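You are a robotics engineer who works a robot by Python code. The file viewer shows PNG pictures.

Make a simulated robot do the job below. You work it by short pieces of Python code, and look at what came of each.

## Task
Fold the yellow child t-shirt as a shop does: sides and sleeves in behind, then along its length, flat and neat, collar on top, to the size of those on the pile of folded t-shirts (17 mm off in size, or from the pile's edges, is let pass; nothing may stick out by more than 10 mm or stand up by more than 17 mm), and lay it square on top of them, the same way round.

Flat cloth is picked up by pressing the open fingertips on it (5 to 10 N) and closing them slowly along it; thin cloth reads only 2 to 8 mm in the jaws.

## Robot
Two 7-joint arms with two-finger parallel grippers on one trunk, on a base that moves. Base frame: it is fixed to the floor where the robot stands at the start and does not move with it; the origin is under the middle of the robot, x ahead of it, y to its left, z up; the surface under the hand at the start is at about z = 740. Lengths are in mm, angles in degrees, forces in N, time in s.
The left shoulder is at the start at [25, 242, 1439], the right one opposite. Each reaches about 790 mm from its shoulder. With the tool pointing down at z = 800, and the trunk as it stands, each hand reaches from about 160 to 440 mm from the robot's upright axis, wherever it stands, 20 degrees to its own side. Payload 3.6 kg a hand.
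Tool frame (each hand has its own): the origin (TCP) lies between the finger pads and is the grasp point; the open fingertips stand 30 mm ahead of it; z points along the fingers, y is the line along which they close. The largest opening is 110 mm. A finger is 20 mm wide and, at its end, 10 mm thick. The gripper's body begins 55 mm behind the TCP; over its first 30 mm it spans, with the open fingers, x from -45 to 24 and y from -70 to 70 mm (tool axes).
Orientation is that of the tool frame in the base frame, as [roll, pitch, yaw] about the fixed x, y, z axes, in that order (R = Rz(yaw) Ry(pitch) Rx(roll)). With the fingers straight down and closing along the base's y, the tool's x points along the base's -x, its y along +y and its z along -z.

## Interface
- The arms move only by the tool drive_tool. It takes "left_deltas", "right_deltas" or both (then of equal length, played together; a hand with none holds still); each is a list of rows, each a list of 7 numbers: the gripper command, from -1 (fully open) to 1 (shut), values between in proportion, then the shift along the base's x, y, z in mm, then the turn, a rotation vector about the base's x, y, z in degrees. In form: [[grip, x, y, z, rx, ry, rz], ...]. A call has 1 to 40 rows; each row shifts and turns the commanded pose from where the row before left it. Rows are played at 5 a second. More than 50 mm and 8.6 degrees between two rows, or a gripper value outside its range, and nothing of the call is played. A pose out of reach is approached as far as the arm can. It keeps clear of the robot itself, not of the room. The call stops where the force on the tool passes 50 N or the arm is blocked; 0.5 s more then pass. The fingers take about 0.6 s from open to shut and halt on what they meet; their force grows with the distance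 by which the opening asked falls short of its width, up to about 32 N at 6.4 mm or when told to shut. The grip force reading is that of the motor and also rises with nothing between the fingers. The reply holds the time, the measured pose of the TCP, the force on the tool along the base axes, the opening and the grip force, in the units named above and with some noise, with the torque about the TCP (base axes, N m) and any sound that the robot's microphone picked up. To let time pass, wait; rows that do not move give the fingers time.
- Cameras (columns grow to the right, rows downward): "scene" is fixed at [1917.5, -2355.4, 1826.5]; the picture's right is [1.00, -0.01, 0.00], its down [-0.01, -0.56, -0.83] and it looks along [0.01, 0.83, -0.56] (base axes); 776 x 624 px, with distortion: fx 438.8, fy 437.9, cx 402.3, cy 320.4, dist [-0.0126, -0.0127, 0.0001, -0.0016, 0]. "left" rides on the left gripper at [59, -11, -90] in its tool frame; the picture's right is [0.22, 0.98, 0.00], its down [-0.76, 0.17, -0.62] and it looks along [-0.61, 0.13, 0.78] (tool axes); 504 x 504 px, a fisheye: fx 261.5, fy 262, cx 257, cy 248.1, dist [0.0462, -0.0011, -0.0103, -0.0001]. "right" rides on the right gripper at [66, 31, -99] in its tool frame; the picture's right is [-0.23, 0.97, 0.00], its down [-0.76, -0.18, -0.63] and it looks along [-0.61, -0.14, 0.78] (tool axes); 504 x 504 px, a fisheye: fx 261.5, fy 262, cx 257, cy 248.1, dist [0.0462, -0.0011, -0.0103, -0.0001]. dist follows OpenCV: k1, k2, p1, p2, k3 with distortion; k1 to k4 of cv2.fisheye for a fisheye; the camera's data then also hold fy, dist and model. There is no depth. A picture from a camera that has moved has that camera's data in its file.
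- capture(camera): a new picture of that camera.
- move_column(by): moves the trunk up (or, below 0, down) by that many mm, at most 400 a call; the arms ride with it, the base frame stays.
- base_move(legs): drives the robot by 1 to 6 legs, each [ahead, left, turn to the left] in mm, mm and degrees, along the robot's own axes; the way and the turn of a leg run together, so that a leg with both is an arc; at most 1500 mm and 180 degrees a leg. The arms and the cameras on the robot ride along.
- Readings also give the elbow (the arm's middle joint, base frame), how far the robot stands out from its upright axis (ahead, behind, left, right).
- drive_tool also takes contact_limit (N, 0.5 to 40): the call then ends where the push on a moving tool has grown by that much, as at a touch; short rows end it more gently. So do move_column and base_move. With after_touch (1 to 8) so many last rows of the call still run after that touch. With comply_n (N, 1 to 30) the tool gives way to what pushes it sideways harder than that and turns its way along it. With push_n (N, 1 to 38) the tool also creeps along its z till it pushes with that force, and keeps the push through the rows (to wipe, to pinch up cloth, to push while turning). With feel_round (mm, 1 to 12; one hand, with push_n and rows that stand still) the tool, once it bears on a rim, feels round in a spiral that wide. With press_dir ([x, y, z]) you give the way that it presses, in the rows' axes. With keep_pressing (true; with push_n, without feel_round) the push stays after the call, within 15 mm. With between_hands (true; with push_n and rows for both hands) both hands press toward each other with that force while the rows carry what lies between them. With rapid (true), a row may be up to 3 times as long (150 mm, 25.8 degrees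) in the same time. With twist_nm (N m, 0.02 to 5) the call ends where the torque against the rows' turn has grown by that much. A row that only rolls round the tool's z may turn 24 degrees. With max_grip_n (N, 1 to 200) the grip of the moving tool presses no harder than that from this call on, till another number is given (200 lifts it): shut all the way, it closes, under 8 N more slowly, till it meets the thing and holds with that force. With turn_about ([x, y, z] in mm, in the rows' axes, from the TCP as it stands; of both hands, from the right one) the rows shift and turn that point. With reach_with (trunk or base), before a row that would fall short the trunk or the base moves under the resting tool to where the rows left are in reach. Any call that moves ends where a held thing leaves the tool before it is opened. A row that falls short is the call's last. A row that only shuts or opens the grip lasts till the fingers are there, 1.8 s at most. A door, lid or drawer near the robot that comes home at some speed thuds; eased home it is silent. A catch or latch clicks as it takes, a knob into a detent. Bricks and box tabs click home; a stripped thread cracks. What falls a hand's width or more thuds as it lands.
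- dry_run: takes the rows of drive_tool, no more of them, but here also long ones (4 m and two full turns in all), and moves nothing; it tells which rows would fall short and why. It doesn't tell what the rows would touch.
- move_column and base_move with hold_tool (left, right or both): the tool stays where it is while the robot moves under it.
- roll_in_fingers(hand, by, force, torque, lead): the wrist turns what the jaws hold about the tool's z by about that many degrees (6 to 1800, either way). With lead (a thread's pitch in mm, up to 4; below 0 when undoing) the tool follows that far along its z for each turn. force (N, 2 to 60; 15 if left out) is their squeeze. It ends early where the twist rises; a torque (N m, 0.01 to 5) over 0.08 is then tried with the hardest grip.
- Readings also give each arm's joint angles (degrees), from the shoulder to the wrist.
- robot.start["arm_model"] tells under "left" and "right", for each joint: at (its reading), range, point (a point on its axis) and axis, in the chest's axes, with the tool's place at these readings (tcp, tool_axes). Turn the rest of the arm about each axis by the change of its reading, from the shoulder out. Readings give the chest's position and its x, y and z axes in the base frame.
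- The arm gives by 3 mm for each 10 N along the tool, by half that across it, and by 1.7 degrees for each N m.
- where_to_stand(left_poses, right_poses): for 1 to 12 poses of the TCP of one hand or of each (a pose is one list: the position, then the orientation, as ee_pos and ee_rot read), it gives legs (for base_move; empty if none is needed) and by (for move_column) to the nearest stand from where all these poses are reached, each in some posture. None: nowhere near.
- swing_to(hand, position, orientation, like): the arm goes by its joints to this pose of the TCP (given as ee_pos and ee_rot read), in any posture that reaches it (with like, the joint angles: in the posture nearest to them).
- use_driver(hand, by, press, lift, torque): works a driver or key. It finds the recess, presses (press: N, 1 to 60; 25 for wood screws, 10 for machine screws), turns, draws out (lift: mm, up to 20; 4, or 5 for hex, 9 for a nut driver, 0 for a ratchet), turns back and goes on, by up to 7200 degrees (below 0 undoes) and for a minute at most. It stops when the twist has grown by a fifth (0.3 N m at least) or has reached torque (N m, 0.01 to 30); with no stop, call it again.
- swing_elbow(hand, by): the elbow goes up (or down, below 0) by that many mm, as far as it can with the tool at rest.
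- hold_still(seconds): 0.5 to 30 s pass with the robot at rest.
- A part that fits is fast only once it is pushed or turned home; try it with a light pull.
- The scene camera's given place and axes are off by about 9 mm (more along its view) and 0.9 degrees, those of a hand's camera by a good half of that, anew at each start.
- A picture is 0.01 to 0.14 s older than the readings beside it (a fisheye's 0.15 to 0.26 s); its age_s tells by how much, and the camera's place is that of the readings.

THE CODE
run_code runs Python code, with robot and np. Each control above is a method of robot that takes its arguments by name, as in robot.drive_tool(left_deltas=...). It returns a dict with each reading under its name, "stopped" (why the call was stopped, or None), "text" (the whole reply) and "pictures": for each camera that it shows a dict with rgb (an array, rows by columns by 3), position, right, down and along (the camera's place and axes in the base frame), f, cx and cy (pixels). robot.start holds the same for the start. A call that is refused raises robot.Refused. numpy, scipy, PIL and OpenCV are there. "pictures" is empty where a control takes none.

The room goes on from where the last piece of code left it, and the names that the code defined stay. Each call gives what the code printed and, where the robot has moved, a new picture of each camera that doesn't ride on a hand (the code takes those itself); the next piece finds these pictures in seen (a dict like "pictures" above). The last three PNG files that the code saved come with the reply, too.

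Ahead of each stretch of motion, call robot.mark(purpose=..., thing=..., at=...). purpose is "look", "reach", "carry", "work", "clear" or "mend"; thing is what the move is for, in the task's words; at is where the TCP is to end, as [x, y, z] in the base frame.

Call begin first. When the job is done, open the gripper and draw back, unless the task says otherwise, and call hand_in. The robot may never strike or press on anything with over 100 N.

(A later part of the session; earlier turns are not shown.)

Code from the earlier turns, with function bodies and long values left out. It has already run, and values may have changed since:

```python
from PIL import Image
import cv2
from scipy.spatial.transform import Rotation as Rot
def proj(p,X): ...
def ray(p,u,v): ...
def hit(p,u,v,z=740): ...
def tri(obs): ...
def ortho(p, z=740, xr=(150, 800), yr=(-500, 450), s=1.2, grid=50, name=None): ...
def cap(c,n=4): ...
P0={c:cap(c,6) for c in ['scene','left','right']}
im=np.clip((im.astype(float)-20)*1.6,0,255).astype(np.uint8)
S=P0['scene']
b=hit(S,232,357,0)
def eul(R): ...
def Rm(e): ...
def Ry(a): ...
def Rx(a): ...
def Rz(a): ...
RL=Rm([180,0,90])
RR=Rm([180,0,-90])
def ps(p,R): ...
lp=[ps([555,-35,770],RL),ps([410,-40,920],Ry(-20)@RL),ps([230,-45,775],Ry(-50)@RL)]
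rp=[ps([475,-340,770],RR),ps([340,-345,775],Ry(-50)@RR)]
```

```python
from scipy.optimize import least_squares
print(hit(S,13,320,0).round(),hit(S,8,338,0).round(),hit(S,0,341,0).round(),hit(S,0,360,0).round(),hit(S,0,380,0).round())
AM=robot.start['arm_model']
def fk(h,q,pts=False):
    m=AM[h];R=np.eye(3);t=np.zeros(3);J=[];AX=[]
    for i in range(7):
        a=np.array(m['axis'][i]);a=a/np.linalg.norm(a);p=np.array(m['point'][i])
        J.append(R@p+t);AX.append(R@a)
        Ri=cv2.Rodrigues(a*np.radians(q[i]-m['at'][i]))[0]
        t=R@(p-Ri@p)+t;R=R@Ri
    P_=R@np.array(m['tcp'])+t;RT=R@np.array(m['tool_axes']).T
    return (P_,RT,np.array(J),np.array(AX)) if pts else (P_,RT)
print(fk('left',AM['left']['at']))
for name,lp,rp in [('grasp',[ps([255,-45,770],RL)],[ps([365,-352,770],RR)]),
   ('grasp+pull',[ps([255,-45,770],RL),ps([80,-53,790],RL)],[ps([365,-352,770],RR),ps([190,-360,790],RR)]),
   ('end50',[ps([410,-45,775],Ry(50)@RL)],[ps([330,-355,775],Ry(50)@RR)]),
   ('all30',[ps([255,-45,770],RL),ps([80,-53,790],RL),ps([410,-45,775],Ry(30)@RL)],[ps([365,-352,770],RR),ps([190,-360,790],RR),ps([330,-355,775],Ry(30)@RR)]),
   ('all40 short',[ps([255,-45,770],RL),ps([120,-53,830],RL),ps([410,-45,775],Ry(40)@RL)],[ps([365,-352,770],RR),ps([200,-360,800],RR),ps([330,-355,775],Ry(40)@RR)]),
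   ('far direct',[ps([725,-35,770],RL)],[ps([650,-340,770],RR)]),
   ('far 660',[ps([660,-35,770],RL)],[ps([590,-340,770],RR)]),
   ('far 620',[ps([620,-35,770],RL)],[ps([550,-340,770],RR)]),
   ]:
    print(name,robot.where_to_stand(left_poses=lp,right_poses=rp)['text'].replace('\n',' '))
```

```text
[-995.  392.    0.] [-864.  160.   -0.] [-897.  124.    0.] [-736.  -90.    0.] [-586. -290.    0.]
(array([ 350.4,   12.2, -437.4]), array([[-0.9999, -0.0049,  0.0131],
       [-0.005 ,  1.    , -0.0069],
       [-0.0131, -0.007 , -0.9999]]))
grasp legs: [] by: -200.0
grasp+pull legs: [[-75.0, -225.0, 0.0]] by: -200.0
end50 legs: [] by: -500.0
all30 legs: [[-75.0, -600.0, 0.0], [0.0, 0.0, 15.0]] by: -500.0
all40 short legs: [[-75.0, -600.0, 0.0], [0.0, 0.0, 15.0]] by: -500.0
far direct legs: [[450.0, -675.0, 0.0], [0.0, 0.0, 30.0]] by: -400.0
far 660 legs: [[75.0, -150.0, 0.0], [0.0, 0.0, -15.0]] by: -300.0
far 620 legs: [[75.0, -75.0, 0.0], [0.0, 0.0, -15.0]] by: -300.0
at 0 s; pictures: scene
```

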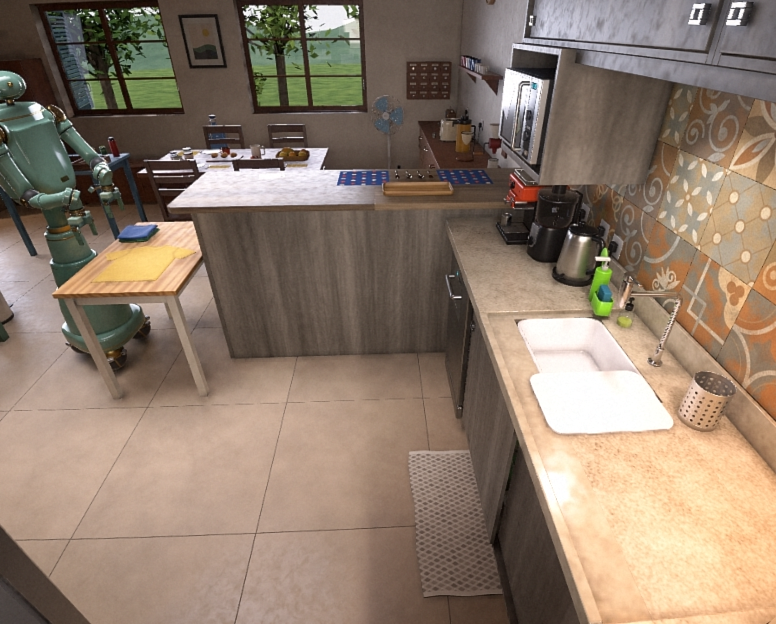

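```python
ST={'r':robot.start}
LOG=[]
def upd(r,show=True):
    ST['r']=r
    if show:
        print('stopped:',r.get('stopped'))
        for h in ['left','right']:
            if h+'_ee_pos' in r: print(h,np.round(r[h+'_ee_pos'],1),np.round(r[h+'_ee_rot'],1),'F',np.round(r[h+'_contact_force'],1),'w',r[h+'_width'],'gf',r[h+'_grip_force'],'q',np.round(r[h+'_joint angles']))
        print('base',r.get('robot x, y, heading'),'chest',r.get('chest position'),'t',r.get('time'))
    return r
def pose(h):
    r=ST['r'];return np.array(r[h+'_ee_pos'],float),Rm(r[h+'_ee_rot'])
def G(w): return float(np.clip(1-2*w/110,-1,1))
def rows_from(h,traj,start=None):
    p,R=start if start else pose(h);out=[]
    for (p2,R2,w) in traj:
        p2=np.array(p2,float)
        rv=Rot.from_matrix(R2@R.T).as_rotvec(degrees=True)
        out.append([G(w)]+[float(v) for v in (p2-p)]+[float(v) for v in rv]);p,R=p2,R2
    return out
def ease(n):
    t=np.arange(1,n+1)/n
    return 0.5*t+0.5*(3*t**2-2*t**3)
def seg(a,b,n,bump=0,ts=None):
    (p0,R0,w0),(p1,R1,w1)=a,b
    p0=np.array(p0,float);p1=np.array(p1,float)
    rv=Rot.from_matrix(R1@R0.T).as_rotvec()
    return [(p0+(p1-p0)*t+np.array([0,0,bump*np.sin(np.pi*t)]),Rot.from_rotvec(rv*t).as_matrix()@R0,w0+(w1-w0)*t) for t in (ease(n) if ts is None else ts)]
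def cur(h,w=None):
    p,R=pose(h);return (p,R,ST['r'][h+'_width'] if w is None else w)
def mk(L=None,Rr=None):
    kw={}
    if L is not None: kw['left_deltas']=rows_from('left',L)
    if Rr is not None: kw['right_deltas']=rows_from('right',Rr)
    return kw
def dry(L=None,Rr=None): print(robot.dry_run(**mk(L,Rr))['text'])
def go(L=None,Rr=None,**k): return upd(robot.drive_tool(**mk(L,Rr),**k))
def snap(tag,cams=('left','right'),n=4):
    d={c:cap(c,n) for c in cams};d['r']=ST['r'];d['tag']=tag;LOG.append(d);return d
P0['r']=robot.start;P0['tag']='start';LOG.append(P0)
RL=Rm([180,0,92.5]);RR=Rm([180,0,-87.5])
L=seg(cur('left'),([330,170,1020],RL,32),14);Rr=seg(cur('right'),([440,-137,1020],RR,32),14)
dry(L,Rr)
robot.mark(purpose='reach',thing='yellow t-shirt: near sleeve and hem corner',at=[255,-45,820])
go(L,Rr)
d=snap('high1')
ortho(d['left'],xr=(100,850),yr=(-550,550),name='a.png');ortho(d['right'],xr=(100,850),yr=(-550,550),name='b.png')
Image.fromarray(np.hstack([d['left']['rgb'],d['right']['rgb']])).save('c.png')
```

```text
every row is in reach
stopped: None
left [ 329.8  170.  1020.3] [-1.80e+02  1.00e-01  9.24e+01] F [0.2 0.2 0.2] w 31.6 gf 0.0 q [  30.   37.  -60.  112.   81. -114.   10.]
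right [ 440.1 -136.3 1020.7] [179.9  -0.2 -87.5] F [ 0.6  0.1 -0.3] w 31.6 gf 0.0 q [ 24.  -0. -20.  84. 138. 134.  58.]
base [0.8, 0.9, -0.1] chest [5.6, -0.1, 1438.4] t 3.3
at 3 s; pictures: scene, a.png, b.png, c.png
```

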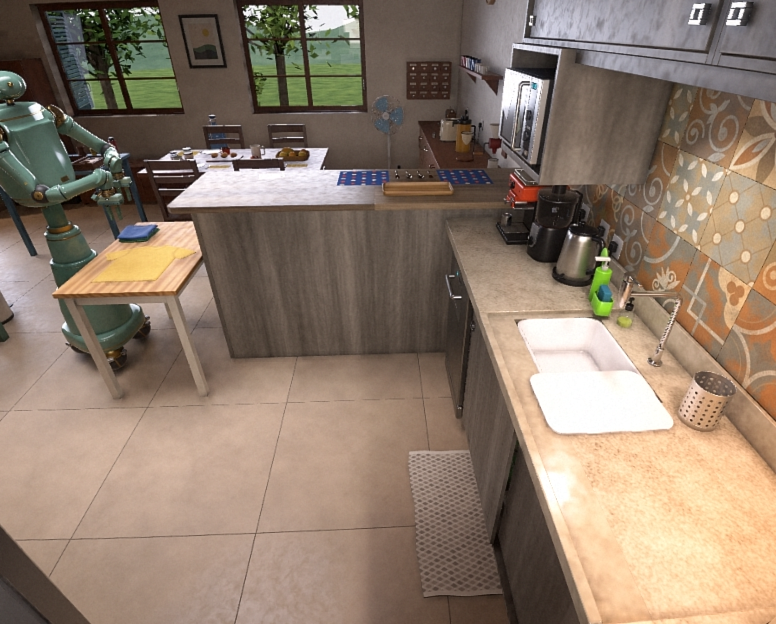

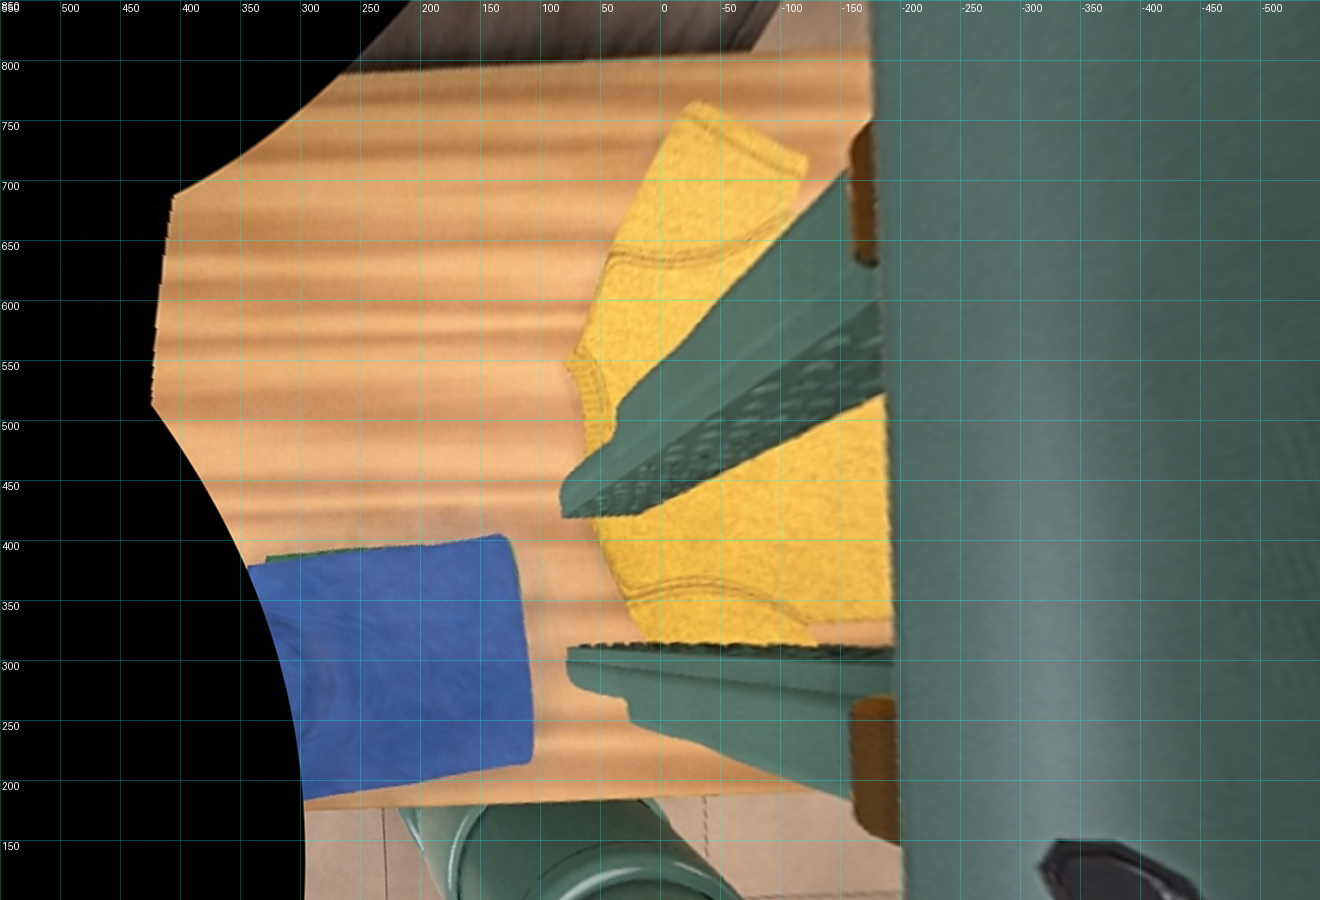

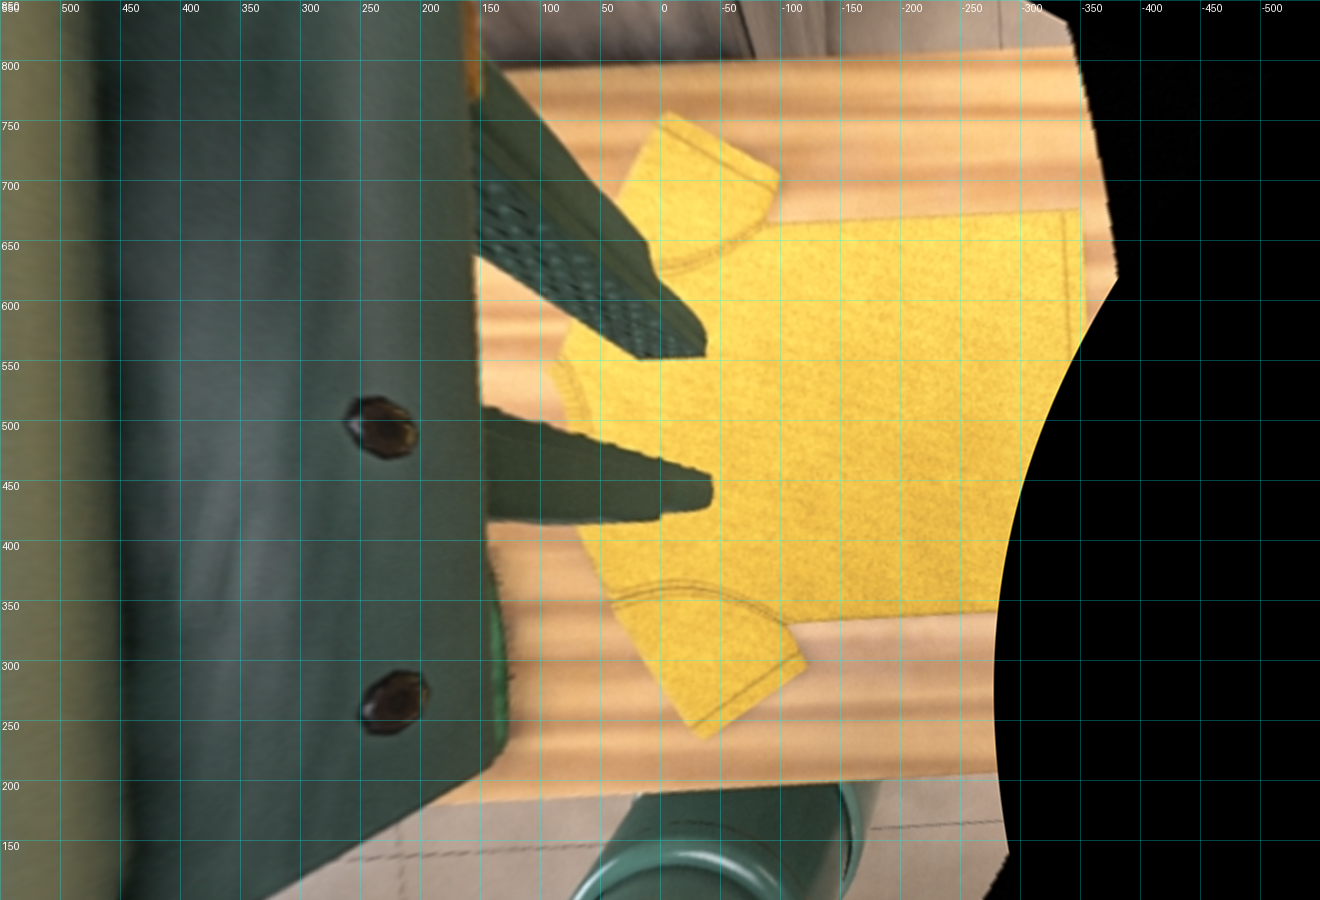

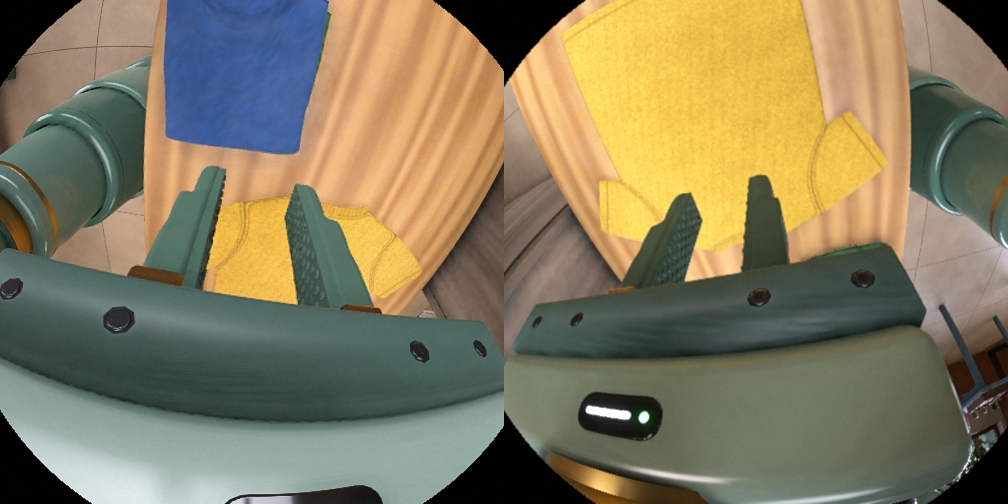

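```python
robot.mark(purpose='reach',thing='yellow t-shirt: near sleeve and hem corner',at=[255,-45,820])
upd(robot.base_move(legs=[[-75,-215,0]]))
d=snap('high2')
ortho(d['left'],xr=(100,850),yr=(-550,550),name='a.png');ortho(d['right'],xr=(100,850),yr=(-550,550),name='b.png')
Image.fromarray(np.hstack([d['left']['rgb'],d['right']['rgb']])).save('c.png')
```

```text
stopped: None
left [ 255.1  -48.5 1020.5] [179.9   0.   92.5] F [ 0.  -0.1  0.2] w 31.6 gf 0.1 q [  30.   37.  -60.  111.   81. -114.   10.]
right [ 364.3 -355.7 1020.2] [179.9   0.  -87.7] F [ 0.6 -0.3 -0.1] w 31.6 gf 0.1 q [ 24.  -0. -20.  84. 138. 134.  58.]
base [-73.4, -217.3, 0.0] chest [-69.9, -218.9, 1438.4] t 5.3
at 5 s; pictures: scene, a.png, b.png, c.png
```

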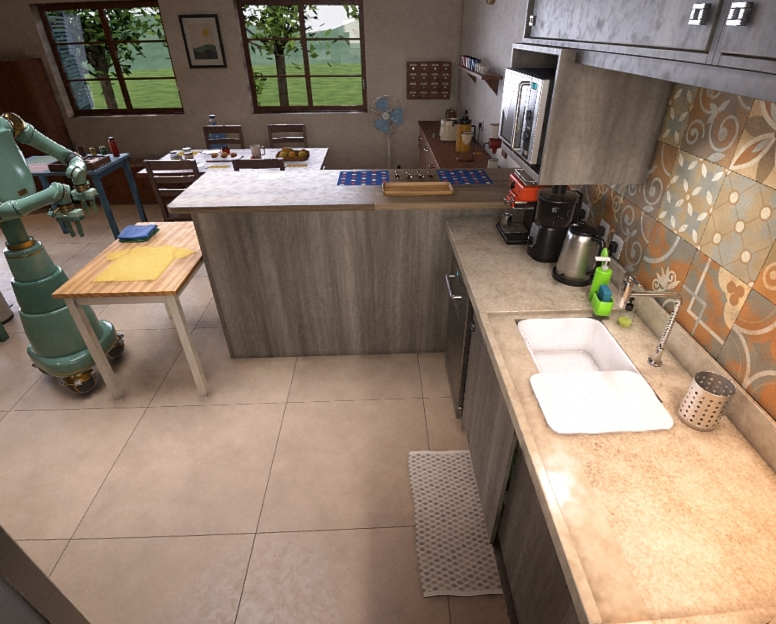

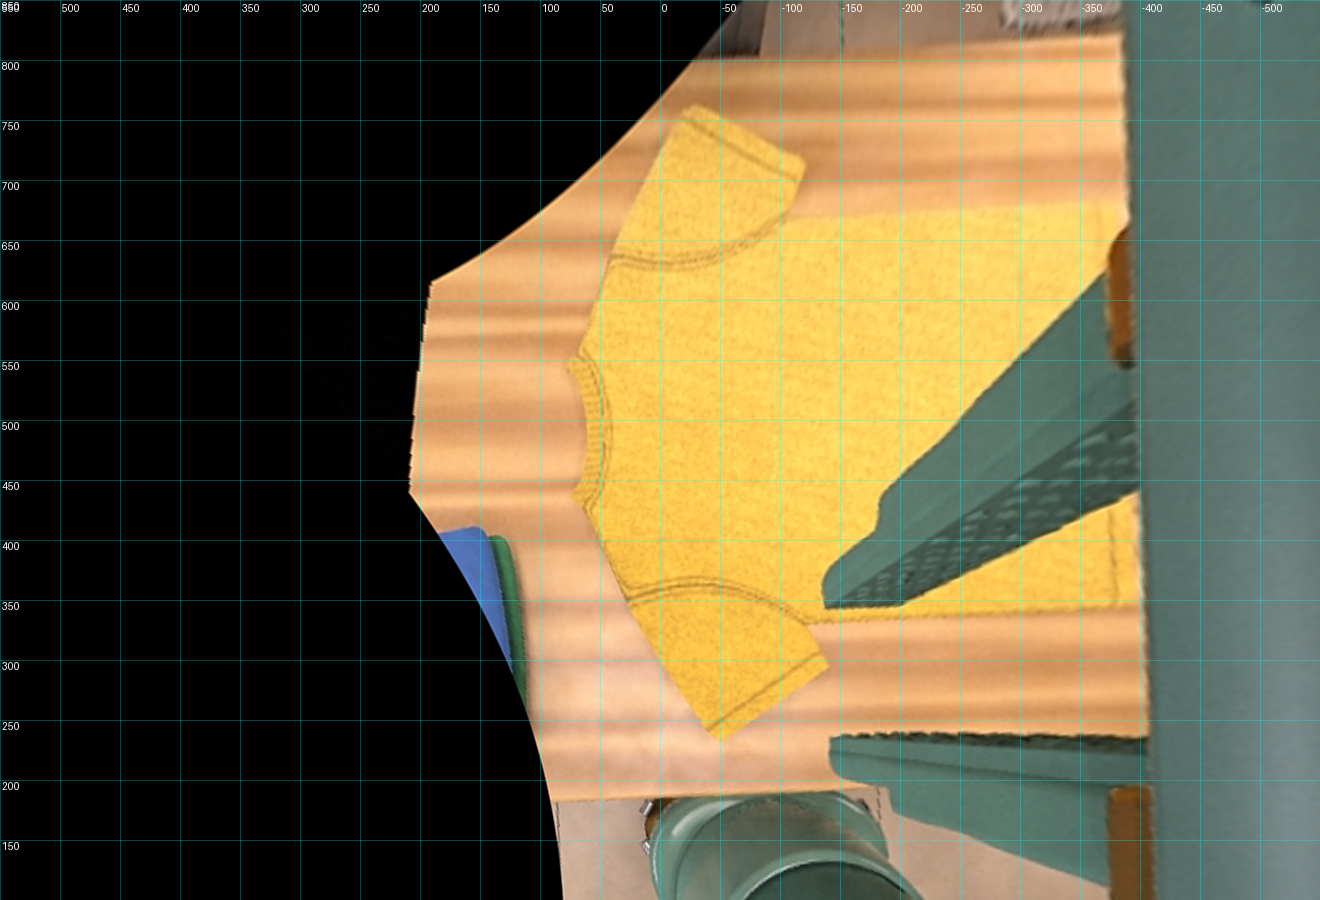

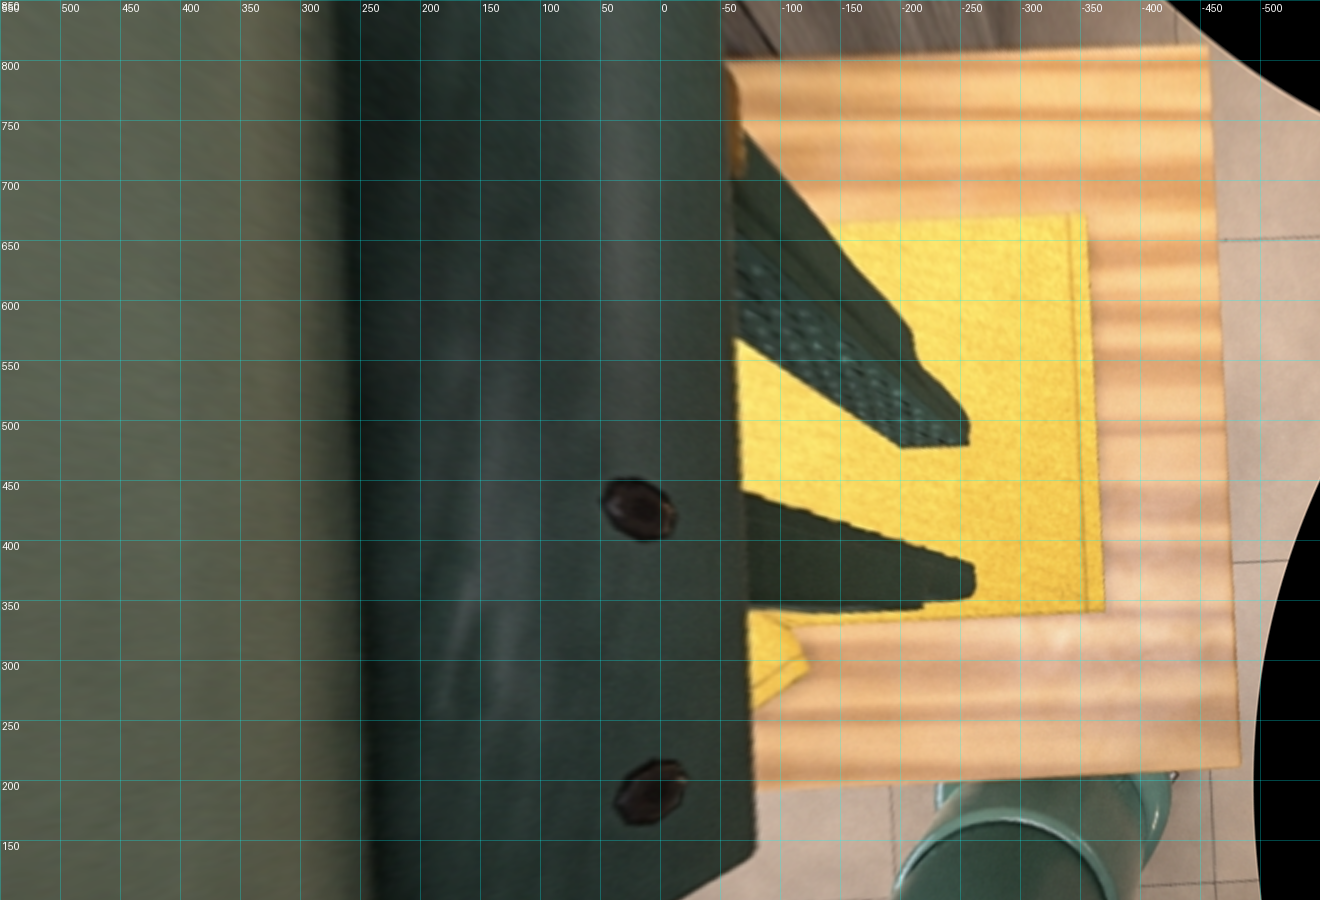

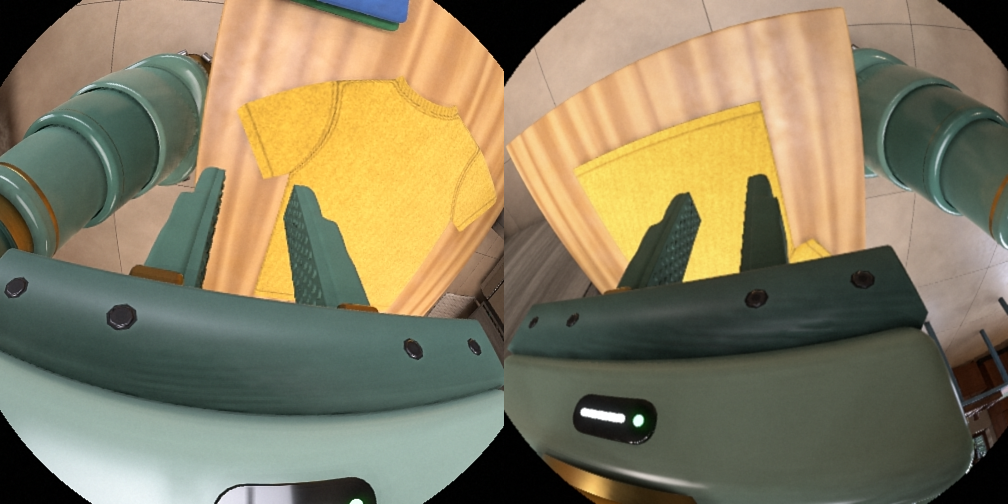

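```python
robot.mark(purpose='reach',thing='yellow t-shirt: near sleeve and hem corner',at=[255,-48,820])
r=upd(robot.move_column(by=-200));print(r['chest axes'],r['trunk travel left (down, up)'])
d=snap('low1')
ortho(d['left'],xr=(180,420),yr=(-200,60),s=4,grid=20,name='a.png');ortho(d['right'],xr=(260,500),yr=(-440,-180),s=4,grid=20,name='b.png')
Image.fromarray(np.hstack([d['left']['rgb'],d['right']['rgb']])).resize((2016,1008),Image.BICUBIC).save('c.png')
```

```text
stopped: None
left [255.3 -46.  820.5] [179.9   0.   92.5] F [-0.1  0.5 -0.1] w 31.6 gf 0.1 q [  43.   43.  -75.  118.   80. -105.   16.]
right [ 364.3 -353.5  821.6] [ 1.80e+02 -1.00e-01 -8.77e+01] F [ 0.7  0.3 -0.3] w 31.6 gf 0.1 q [ 24.   2. -22.  93. 136. 139.  57.]
base [-73.2, -216.8, 0.0] chest [-37.4, -216.0, 1239.1] t 8.3
[[0.9945, -0.0014, -0.1044], [0.0014, 1.0, -0.0001], [0.1044, -0.0001, 0.9945]] [-352.0, 411.0]
at 8 s; pictures: scene, a.png, b.png
```

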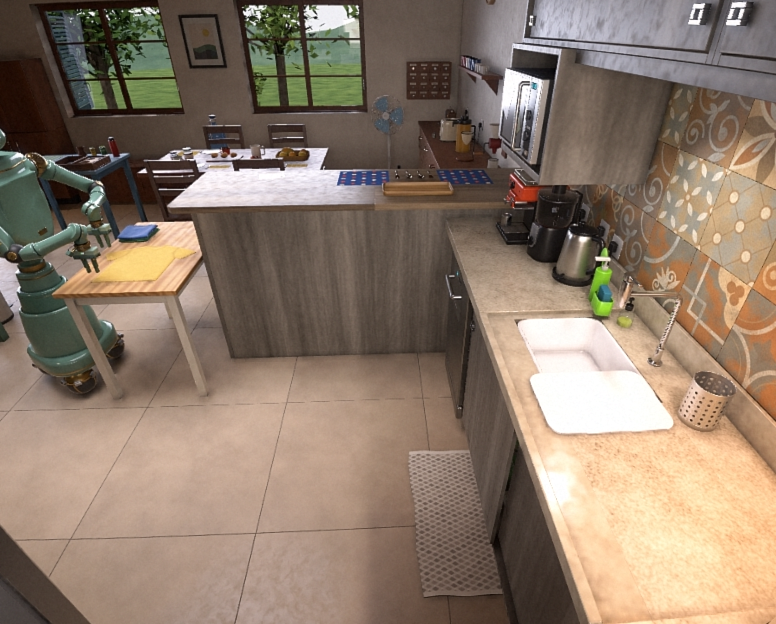

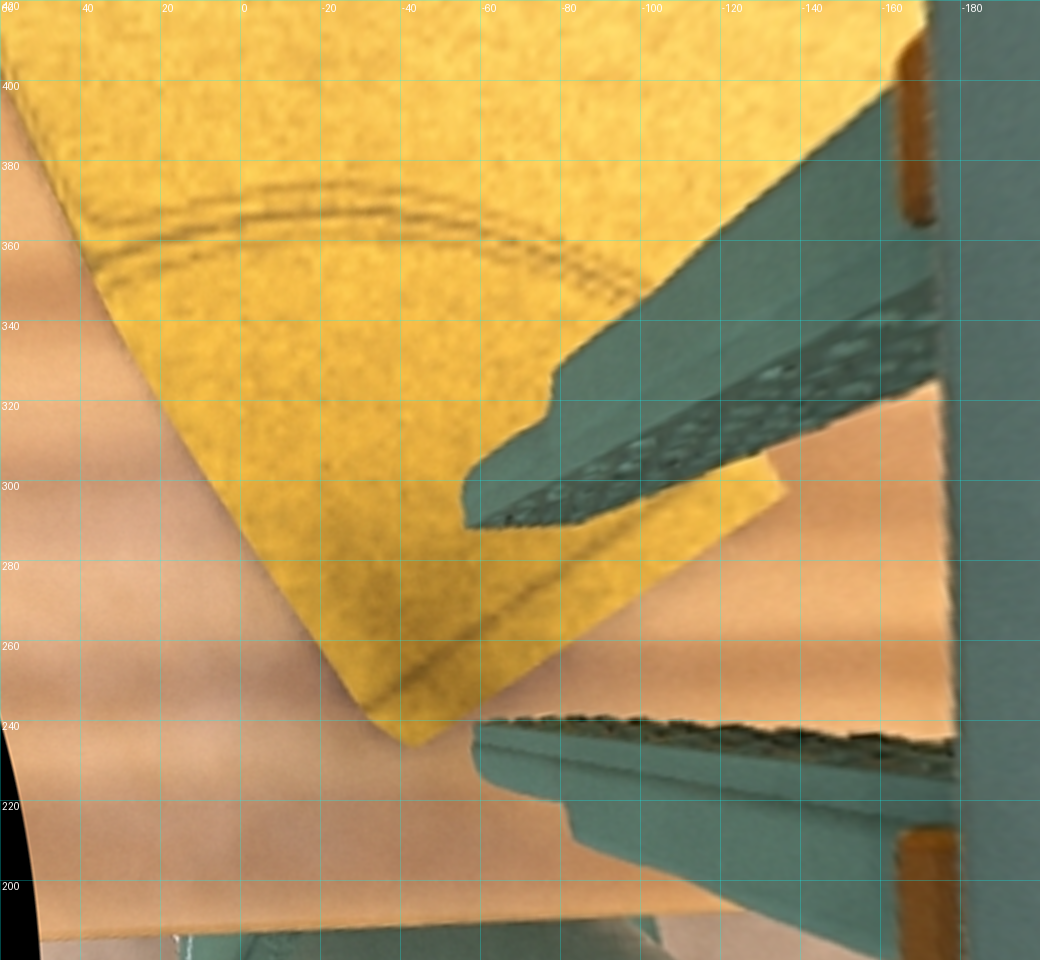

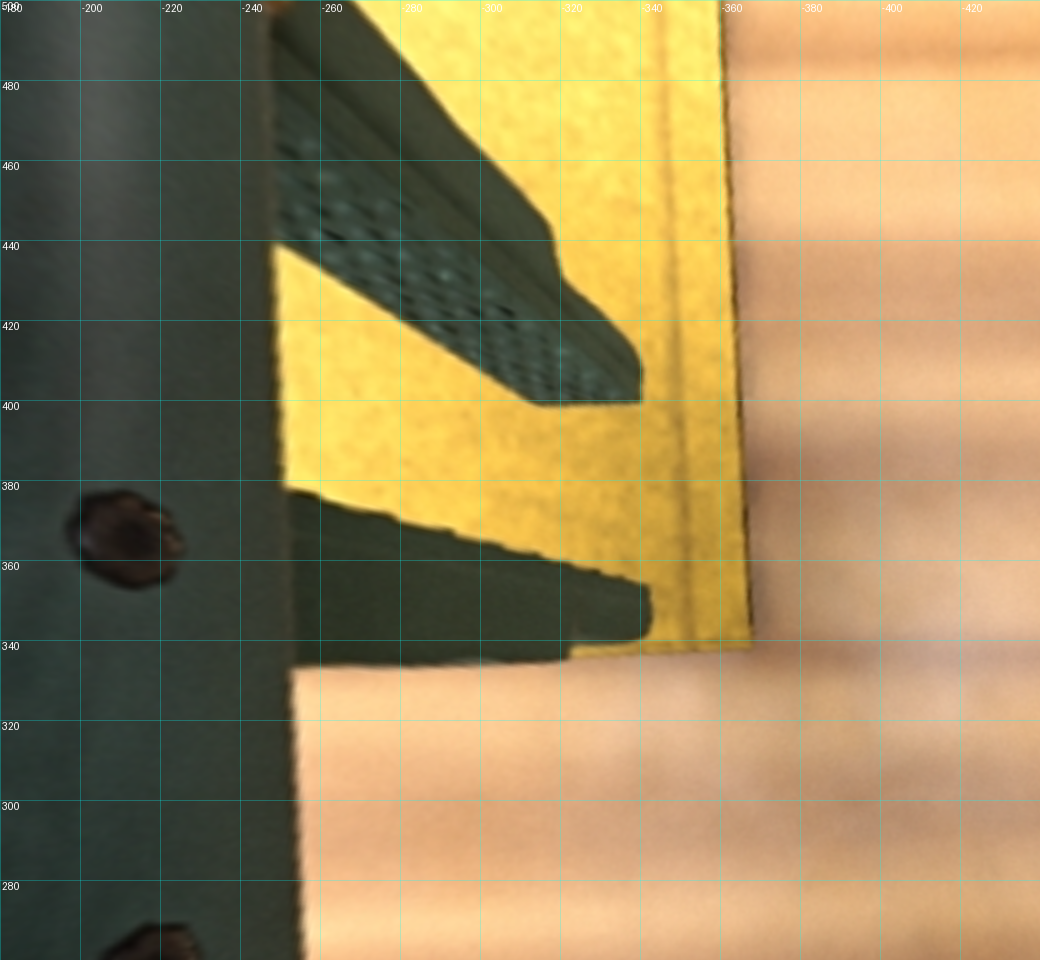

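```python
def o2px(p,j,i,xr1=850,yr1=550,s=1.2,z=740): return proj(p,[xr1-i/s,yr1-j/s,z])
V={d['tag']:d for d in LOG}
raw={('start','left'):dict(nt=(712,745),nl=(819,673),na=(797,628),nh=(1125,612),cf=(557,372),cn=(562,498),ns=(617,602),fs=(603,258)),
('start','right'):dict(nt=(709,739),nl=(815,665),na=(794,623),nh=(1105,608),cf=(559,372),cn=(565,494),ns=(619,598),tn=(1237,763)),
('high1','left'):dict(ft=(697,99),fl=(810,160),cf=(566,367),fs=(609,254),ns=(627,598),na=(808,622)),
('high1','right'):dict(ft=(668,110),fl=(781,175),fa=(766,227),fh=(1080,209),nt=(703,739),nl=(807,666),na=(787,623),ns=(611,601),cf=(550,369)),
('high2','left'):dict(ft=(695,103),fl=(807,162),fa=(790,219),fs=(611,256),cf=(566,369),cn=(572,495),ns=(628,600),nt=(719,741),nl=(830,667),na=(808,624)),
('high2','right'):dict(fh=(1085,214),nh=(1105,611),nl=(810,667),tn=(1241,766))}
OBS=[]
for (t,h),dd in raw.items():
    for k,(j,i) in dd.items(): OBS.append((t,h,k,o2px(V[t][h],j,i)))
for k,(j,i) in dict(nt=(414,747),nl=(789,491),ns=(90,268)).items(): OBS.append(('low1','left',k,o2px(V['low1']['left'],j,i,420,60,4)))
OBS.append(('low1','right','nh',o2px(V['low1']['right'],753,648,500,-180,4)))
FO=[] # finger obs: view, hand, pixel, tool-x sign, y sign
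for j,i,sx,sy in [(410,503,1,1),(410,432,-1,1),(808,500,1,-1),(808,430,-1,-1)]: FO.append(('start','left',o2px(V['start']['left'],j,i),sx,sy))
for j,i,sx,sy in [(908,480,1,1),(908,420,-1,1),(1245,480,1,-1),(1245,420,-1,-1)]: FO.append(('start','right',o2px(V['start']['right'],j,i),sx,sy))
for j,i,sx,sy in [(468,528,1,1),(580,524,-1,1),(474,722,1,-1)]: FO.append(('low1','left',o2px(V['low1']['left'],j,i,420,60,4),sx,sy))
for j,i,sx,sy in [(642,402,1,-1),(537,406,-1,-1),(649,586,1,1)]: FO.append(('low1','right',o2px(V['low1']['right'],j,i,500,-180,4),sx,sy))
def corr(p,c,e=None):
    A=np.stack([p['right'],p['down'],p['along']],1)
    q=dict(p);A2=A@cv2.Rodrigues(np.radians(np.array(c[3:6],float)))[0]
    q['position']=p['position']+A@np.array(c[:3])
    if e is not None:
        q['position']=q['position']+e[:3];A2=cv2.Rodrigues(np.radians(np.array(e[3:6],float)))[0]@A2
    q['right'],q['down'],q['along']=A2.T;return q
names=sorted({o[2] for o in OBS});views=sorted({(o[0],o[1]) for o in OBS})
def unpack(x):
    return {'left':x[:6],'right':x[6:12]},x[12],{n:x[13+2*i:15+2*i] for i,n in enumerate(names)},{v:x[13+2*len(names)+6*i:19+2*len(names)+6*i] for i,v in enumerate(views)},x[-2:]
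def res(x,sep=False):
    C,z,X,E,f=unpack(x);a=[];b=[]
    for t,h,k,uv in OBS: a+=list((proj(corr(V[t][h],C[h],E[(t,h)]),[*X[k],z-(2 if k=='tn' else 0)])-uv)/0.7)
    for t,h,uv,sx,sy in FO:
        r=V[t]['r'];Xf=np.array(r[h+'_ee_pos'])+Rm(r[h+'_ee_rot'])@np.array([sx*f[0],sy*r[h+'_width']/2,f[1]])
        b+=list((proj(corr(V[t][h],C[h]),Xf)-uv)/1.0)
    pr=list(x[:12]/np.array([3,3,3,.4,.4,.4]*2))+[(z-742)/8,(f[0]-10)/0.5,(f[1]-30)/0.5]
    for v in views: pr+=list(E[v]/np.array([2,2,2,.2,.2,.2]))
    return (a,b) if sep else np.array(a+b+pr)
x0=np.concatenate([np.zeros(12),[742]]+[hit(V[o[0]][o[1]],*o[3])[:2] for n in names for o in [[q for q in OBS if q[2]==n][0]]]+[np.zeros(6*len(views)),[10,30]])
sol=least_squares(res,x0);CAL,zt,X0,E,f=unpack(sol.x)
np.set_printoptions(suppress=True,precision=1,linewidth=160)
print(CAL,zt,f);print({k:v.round(1) for k,v in X0.items()});
for v in E: print(v,E[v].round(2))
a,b=res(sol.x,True);print(np.std(a),np.round(b,1))
```

```text
{'left': array([-4.9, -0.7,  5.7,  0.7,  0.3,  0. ]), 'right': array([-0.5,  1. , -2.5,  0.3,  0.2, -0.1])} 744.3257409000586 [ 9.7 29.9]
{'cf': array([533.2,  83.1]), 'cn': array([431.1,  78.6]), 'fa': array([652.4, -96. ]), 'fh': array([ 668.4, -354.2]), 'fl': array([ 696.1, -108.8]), 'fs': array([623.7,  47.8]), 'ft': array([746.6, -18.3]), 'na': array([ 326.4, -112.3]), 'nh': array([ 340. , -372.2]), 'nl': array([ 291.2, -130. ]), 'ns': array([345.5,  33.5]), 'nt': array([231. , -42.9]), 'tn': array([ 211.1, -485.2])}
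('high1', 'left') [-1.  -0.5  0.4 -0.   0.2  0. ]
('high1', 'right') [-2.4 -2.4 -0.9 -0.1  0.3 -0.2]
('high2', 'left') [ 2.1  3.5 -1.2  0.3  0.1  0.2]
('high2', 'right') [-0.6  1.4 -0.5  0.1 -0.   0. ]
('low1', 'left') [ 0.7 -0.9  0.3  0.1 -0.1 -0.2]
('low1', 'right') [ 2.  -1.2 -0.3 -0.  -0.1 -0. ]
('start', 'left') [-0.2  0.9 -0.1  0.3 -0.1  0.1]
('start', 'right') [-0.6 -0.8  2.  -0.1  0.   0.1]
0.6608823528442744 [ 0.   0.1  0.4 -0.1  0.3 -0.3  0.2  0.2  0.4 -0.9  0.4 -1.   0.  -0.7 -0.1 -0.7 -1.3 -0.6 -1.3  0.5  1.   0.5  0.7  0.6  0.9  1.5 -1.9  1.3]
at 8 s; pictures: none, as the robot has not moved
```

```python
def cc(d,h): return corr(d[h],CAL[h],E.get((d['tag'],h)))
def bmask(im): 
    f=im.astype(float);return (f[...,2]>f[...,0]+20)&(f[...,2]>f[...,1]+15)
ims=[]
for z in [770,780,790]:
    a=[ortho(cc(V[t],'left'),z=z,xr=(160,420),yr=(90,380),s=2,grid=0) for t in ['start','high1','high2']]
    ims.append(np.stack([bmask(q)*200 for q in a],-1).astype(np.uint8))
Image.fromarray(np.hstack(ims)).save('a.png')
ortho(cc(V['start'],'left'),z=780,xr=(160,420),yr=(90,380),s=3.5,grid=20,name='b.png')
ortho(cc(V['high1'],'left'),z=780,xr=(160,420),yr=(90,380),s=3.5,grid=20,name='c.png')
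```

```text
at 8 s; pictures: a.png, b.png, c.png
```

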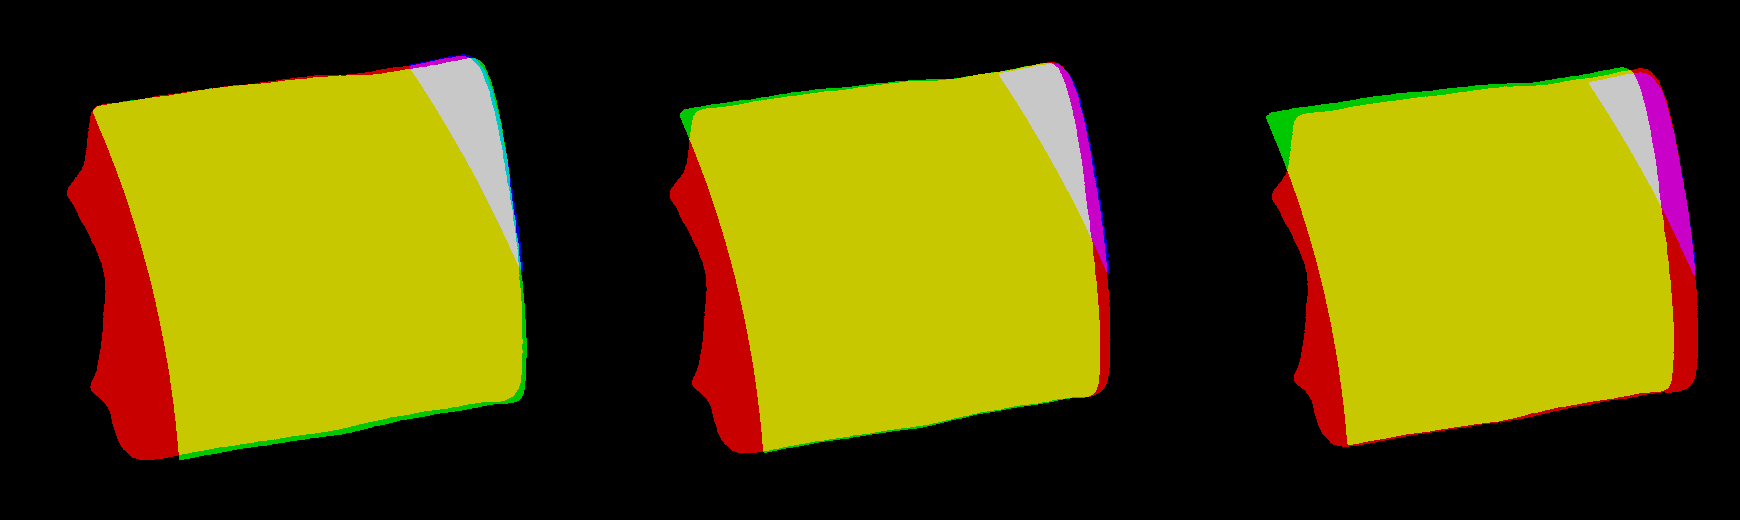

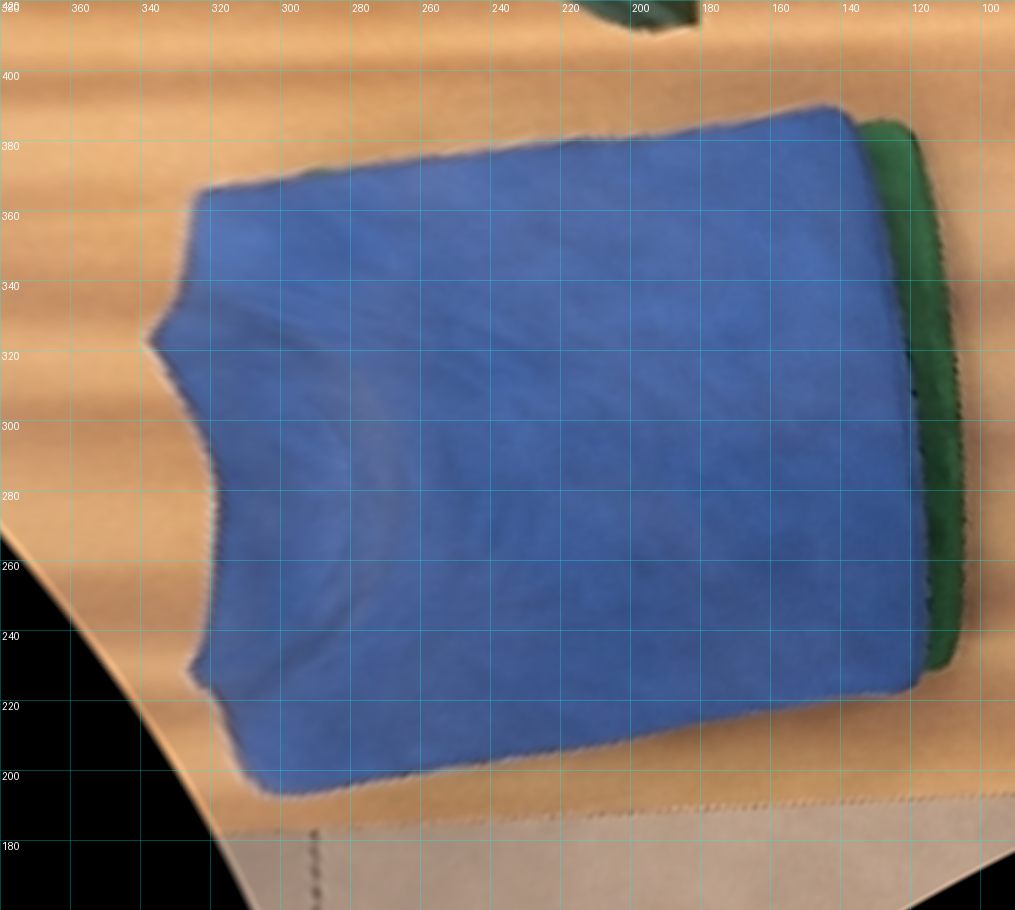

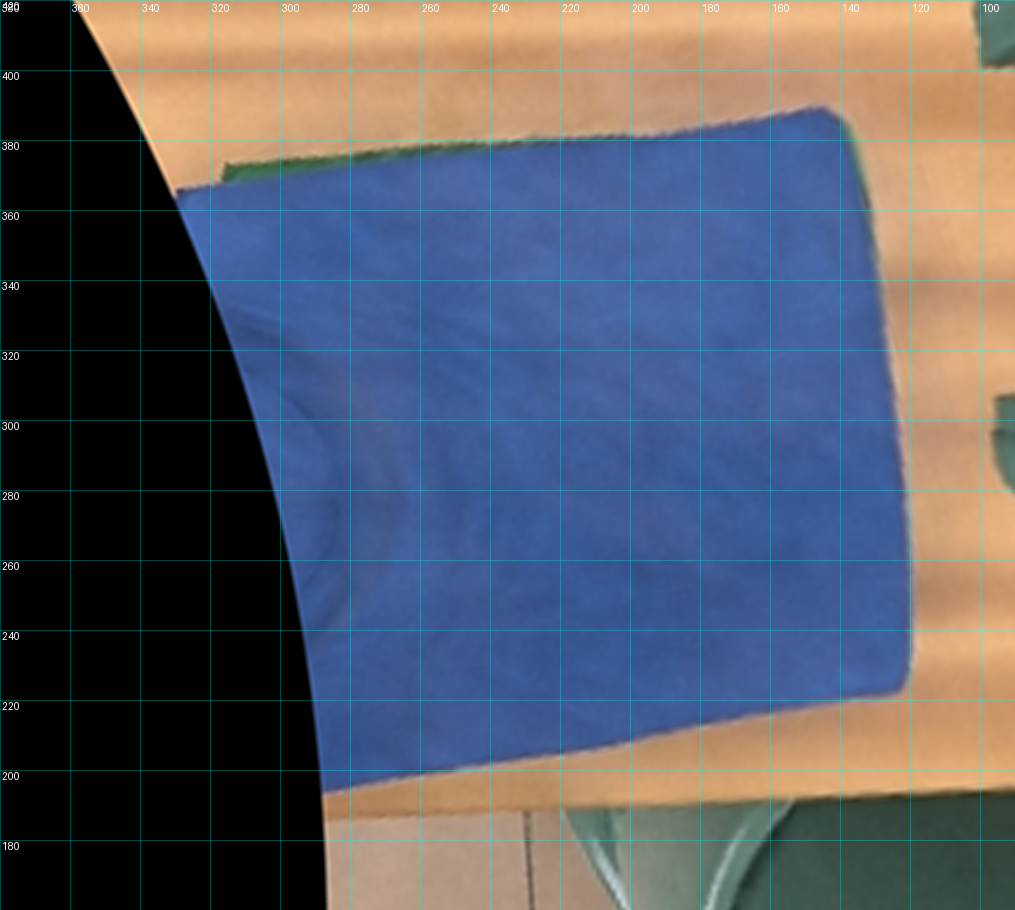

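```python
robot.mark(purpose='reach',thing='yellow t-shirt: near sleeve and hem corner',at=[259,-45,773])
go(seg(cur('left',32),([259,-45,779],RL,32),5),seg(cur('right',32),([361,-357,779],RR,32),5))
def pinch_rows(w0,n0=7,n1=9,n2=2,shift=(0,0,0)):
    ws=[w0]*n0+list(np.linspace(w0,0,n1+1)[1:])+[0]*n2
    return [[G(w)]+([float(s)/n1 for s in shift] if n0<=i<n0+n1 else [0,0,0])+[0,0,0] for i,w in enumerate(ws)]
def both(d,name='c.png',crop=None):
    a=[d[h]['rgb'] if crop is None else d[h]['rgb'][crop[0]:crop[1],crop[2]:crop[3]] for h in ['left','right']]
    im=np.hstack(a);k=1800/im.shape[1]
    Image.fromarray(im).resize((1800,int(im.shape[0]*k)),Image.BICUBIC).save(name)
d=snap('pre1');both(d,'a.png',(80,330,130,380))
robot.mark(purpose='work',thing='yellow t-shirt: pinch near sleeve and hem corner',at=[259,-45,773])
r=upd(robot.drive_tool(left_deltas=pinch_rows(32),right_deltas=pinch_rows(32),push_n=7));print(r['text'][-600:])
d=snap('pinch1');both(d,'b.png',(80,330,130,380))
```

```text
stopped: None
left [259.1 -45.  778.6] [179.9   0.   92.5] F [0.1 0.1 0.3] w 31.6 gf 0.1 q [ 40.  41. -75. 111.  73. -99.  10.]
right [ 361.7 -357.   778.3] [179.9  -0.1 -87.7] F [ 0.9  0.3 -0.1] w 31.6 gf 0.0 q [ 20.  -1. -17.  87. 138. 127.  60.]
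base [-73.2, -216.8, 0.0] chest [-36.3, -216.1, 1237.8] t 10.1
stopped: None
left [258.6 -45.5 773.7] [179.7   0.   92.4] F [ 0.7 -0.9  6.6] w 1.7 gf 31.3 q [ 40.  40. -75. 110.  72. -98.  10.]
right [ 361.4 -357.9  773.7] [-179.8    0.1  -87.5] F [1.5 0.5 7.3] w 4.2 gf 19.5 q [ 20.  -2. -16.  87. 138. 125.  60.]
base [-73.2, -216.8, 0.0] chest [-37.3, -216.1, 1237.6] t 15.7
ight_mean force: [1.14, 0.23, 6.43]
right_ft_torque: [-0.05, 0.06, 0.02]
right_width: 4.2
right_grip_force: 19.5
right_joint angles: [19.8, -2.0, -16.2, 86.7, 138.3, 124.8, 60.3]
right_elbow: [83.9, -439.0, 940.0]
left joints allow a turn about the tool's z of: [190.0, -170.0]
right joints allow a turn about the tool's z of: [30.0, -250.0]
trunk travel left (down, up): [-352.0, 411.0]
robot x, y, heading: [-73.2, -216.8, 0.0]
stands out: [490.0, 310.0, 490.0, 300.0]
chest position: [-37.3, -216.1, 1237.6]
chest axes: [[0.9945, -0.0015, -0.105], [0.0015, 1.0, -0.0001], [0.105, -0.0001, 0.9945]]
at 16 s; pictures: scene, a.png, b.png
```

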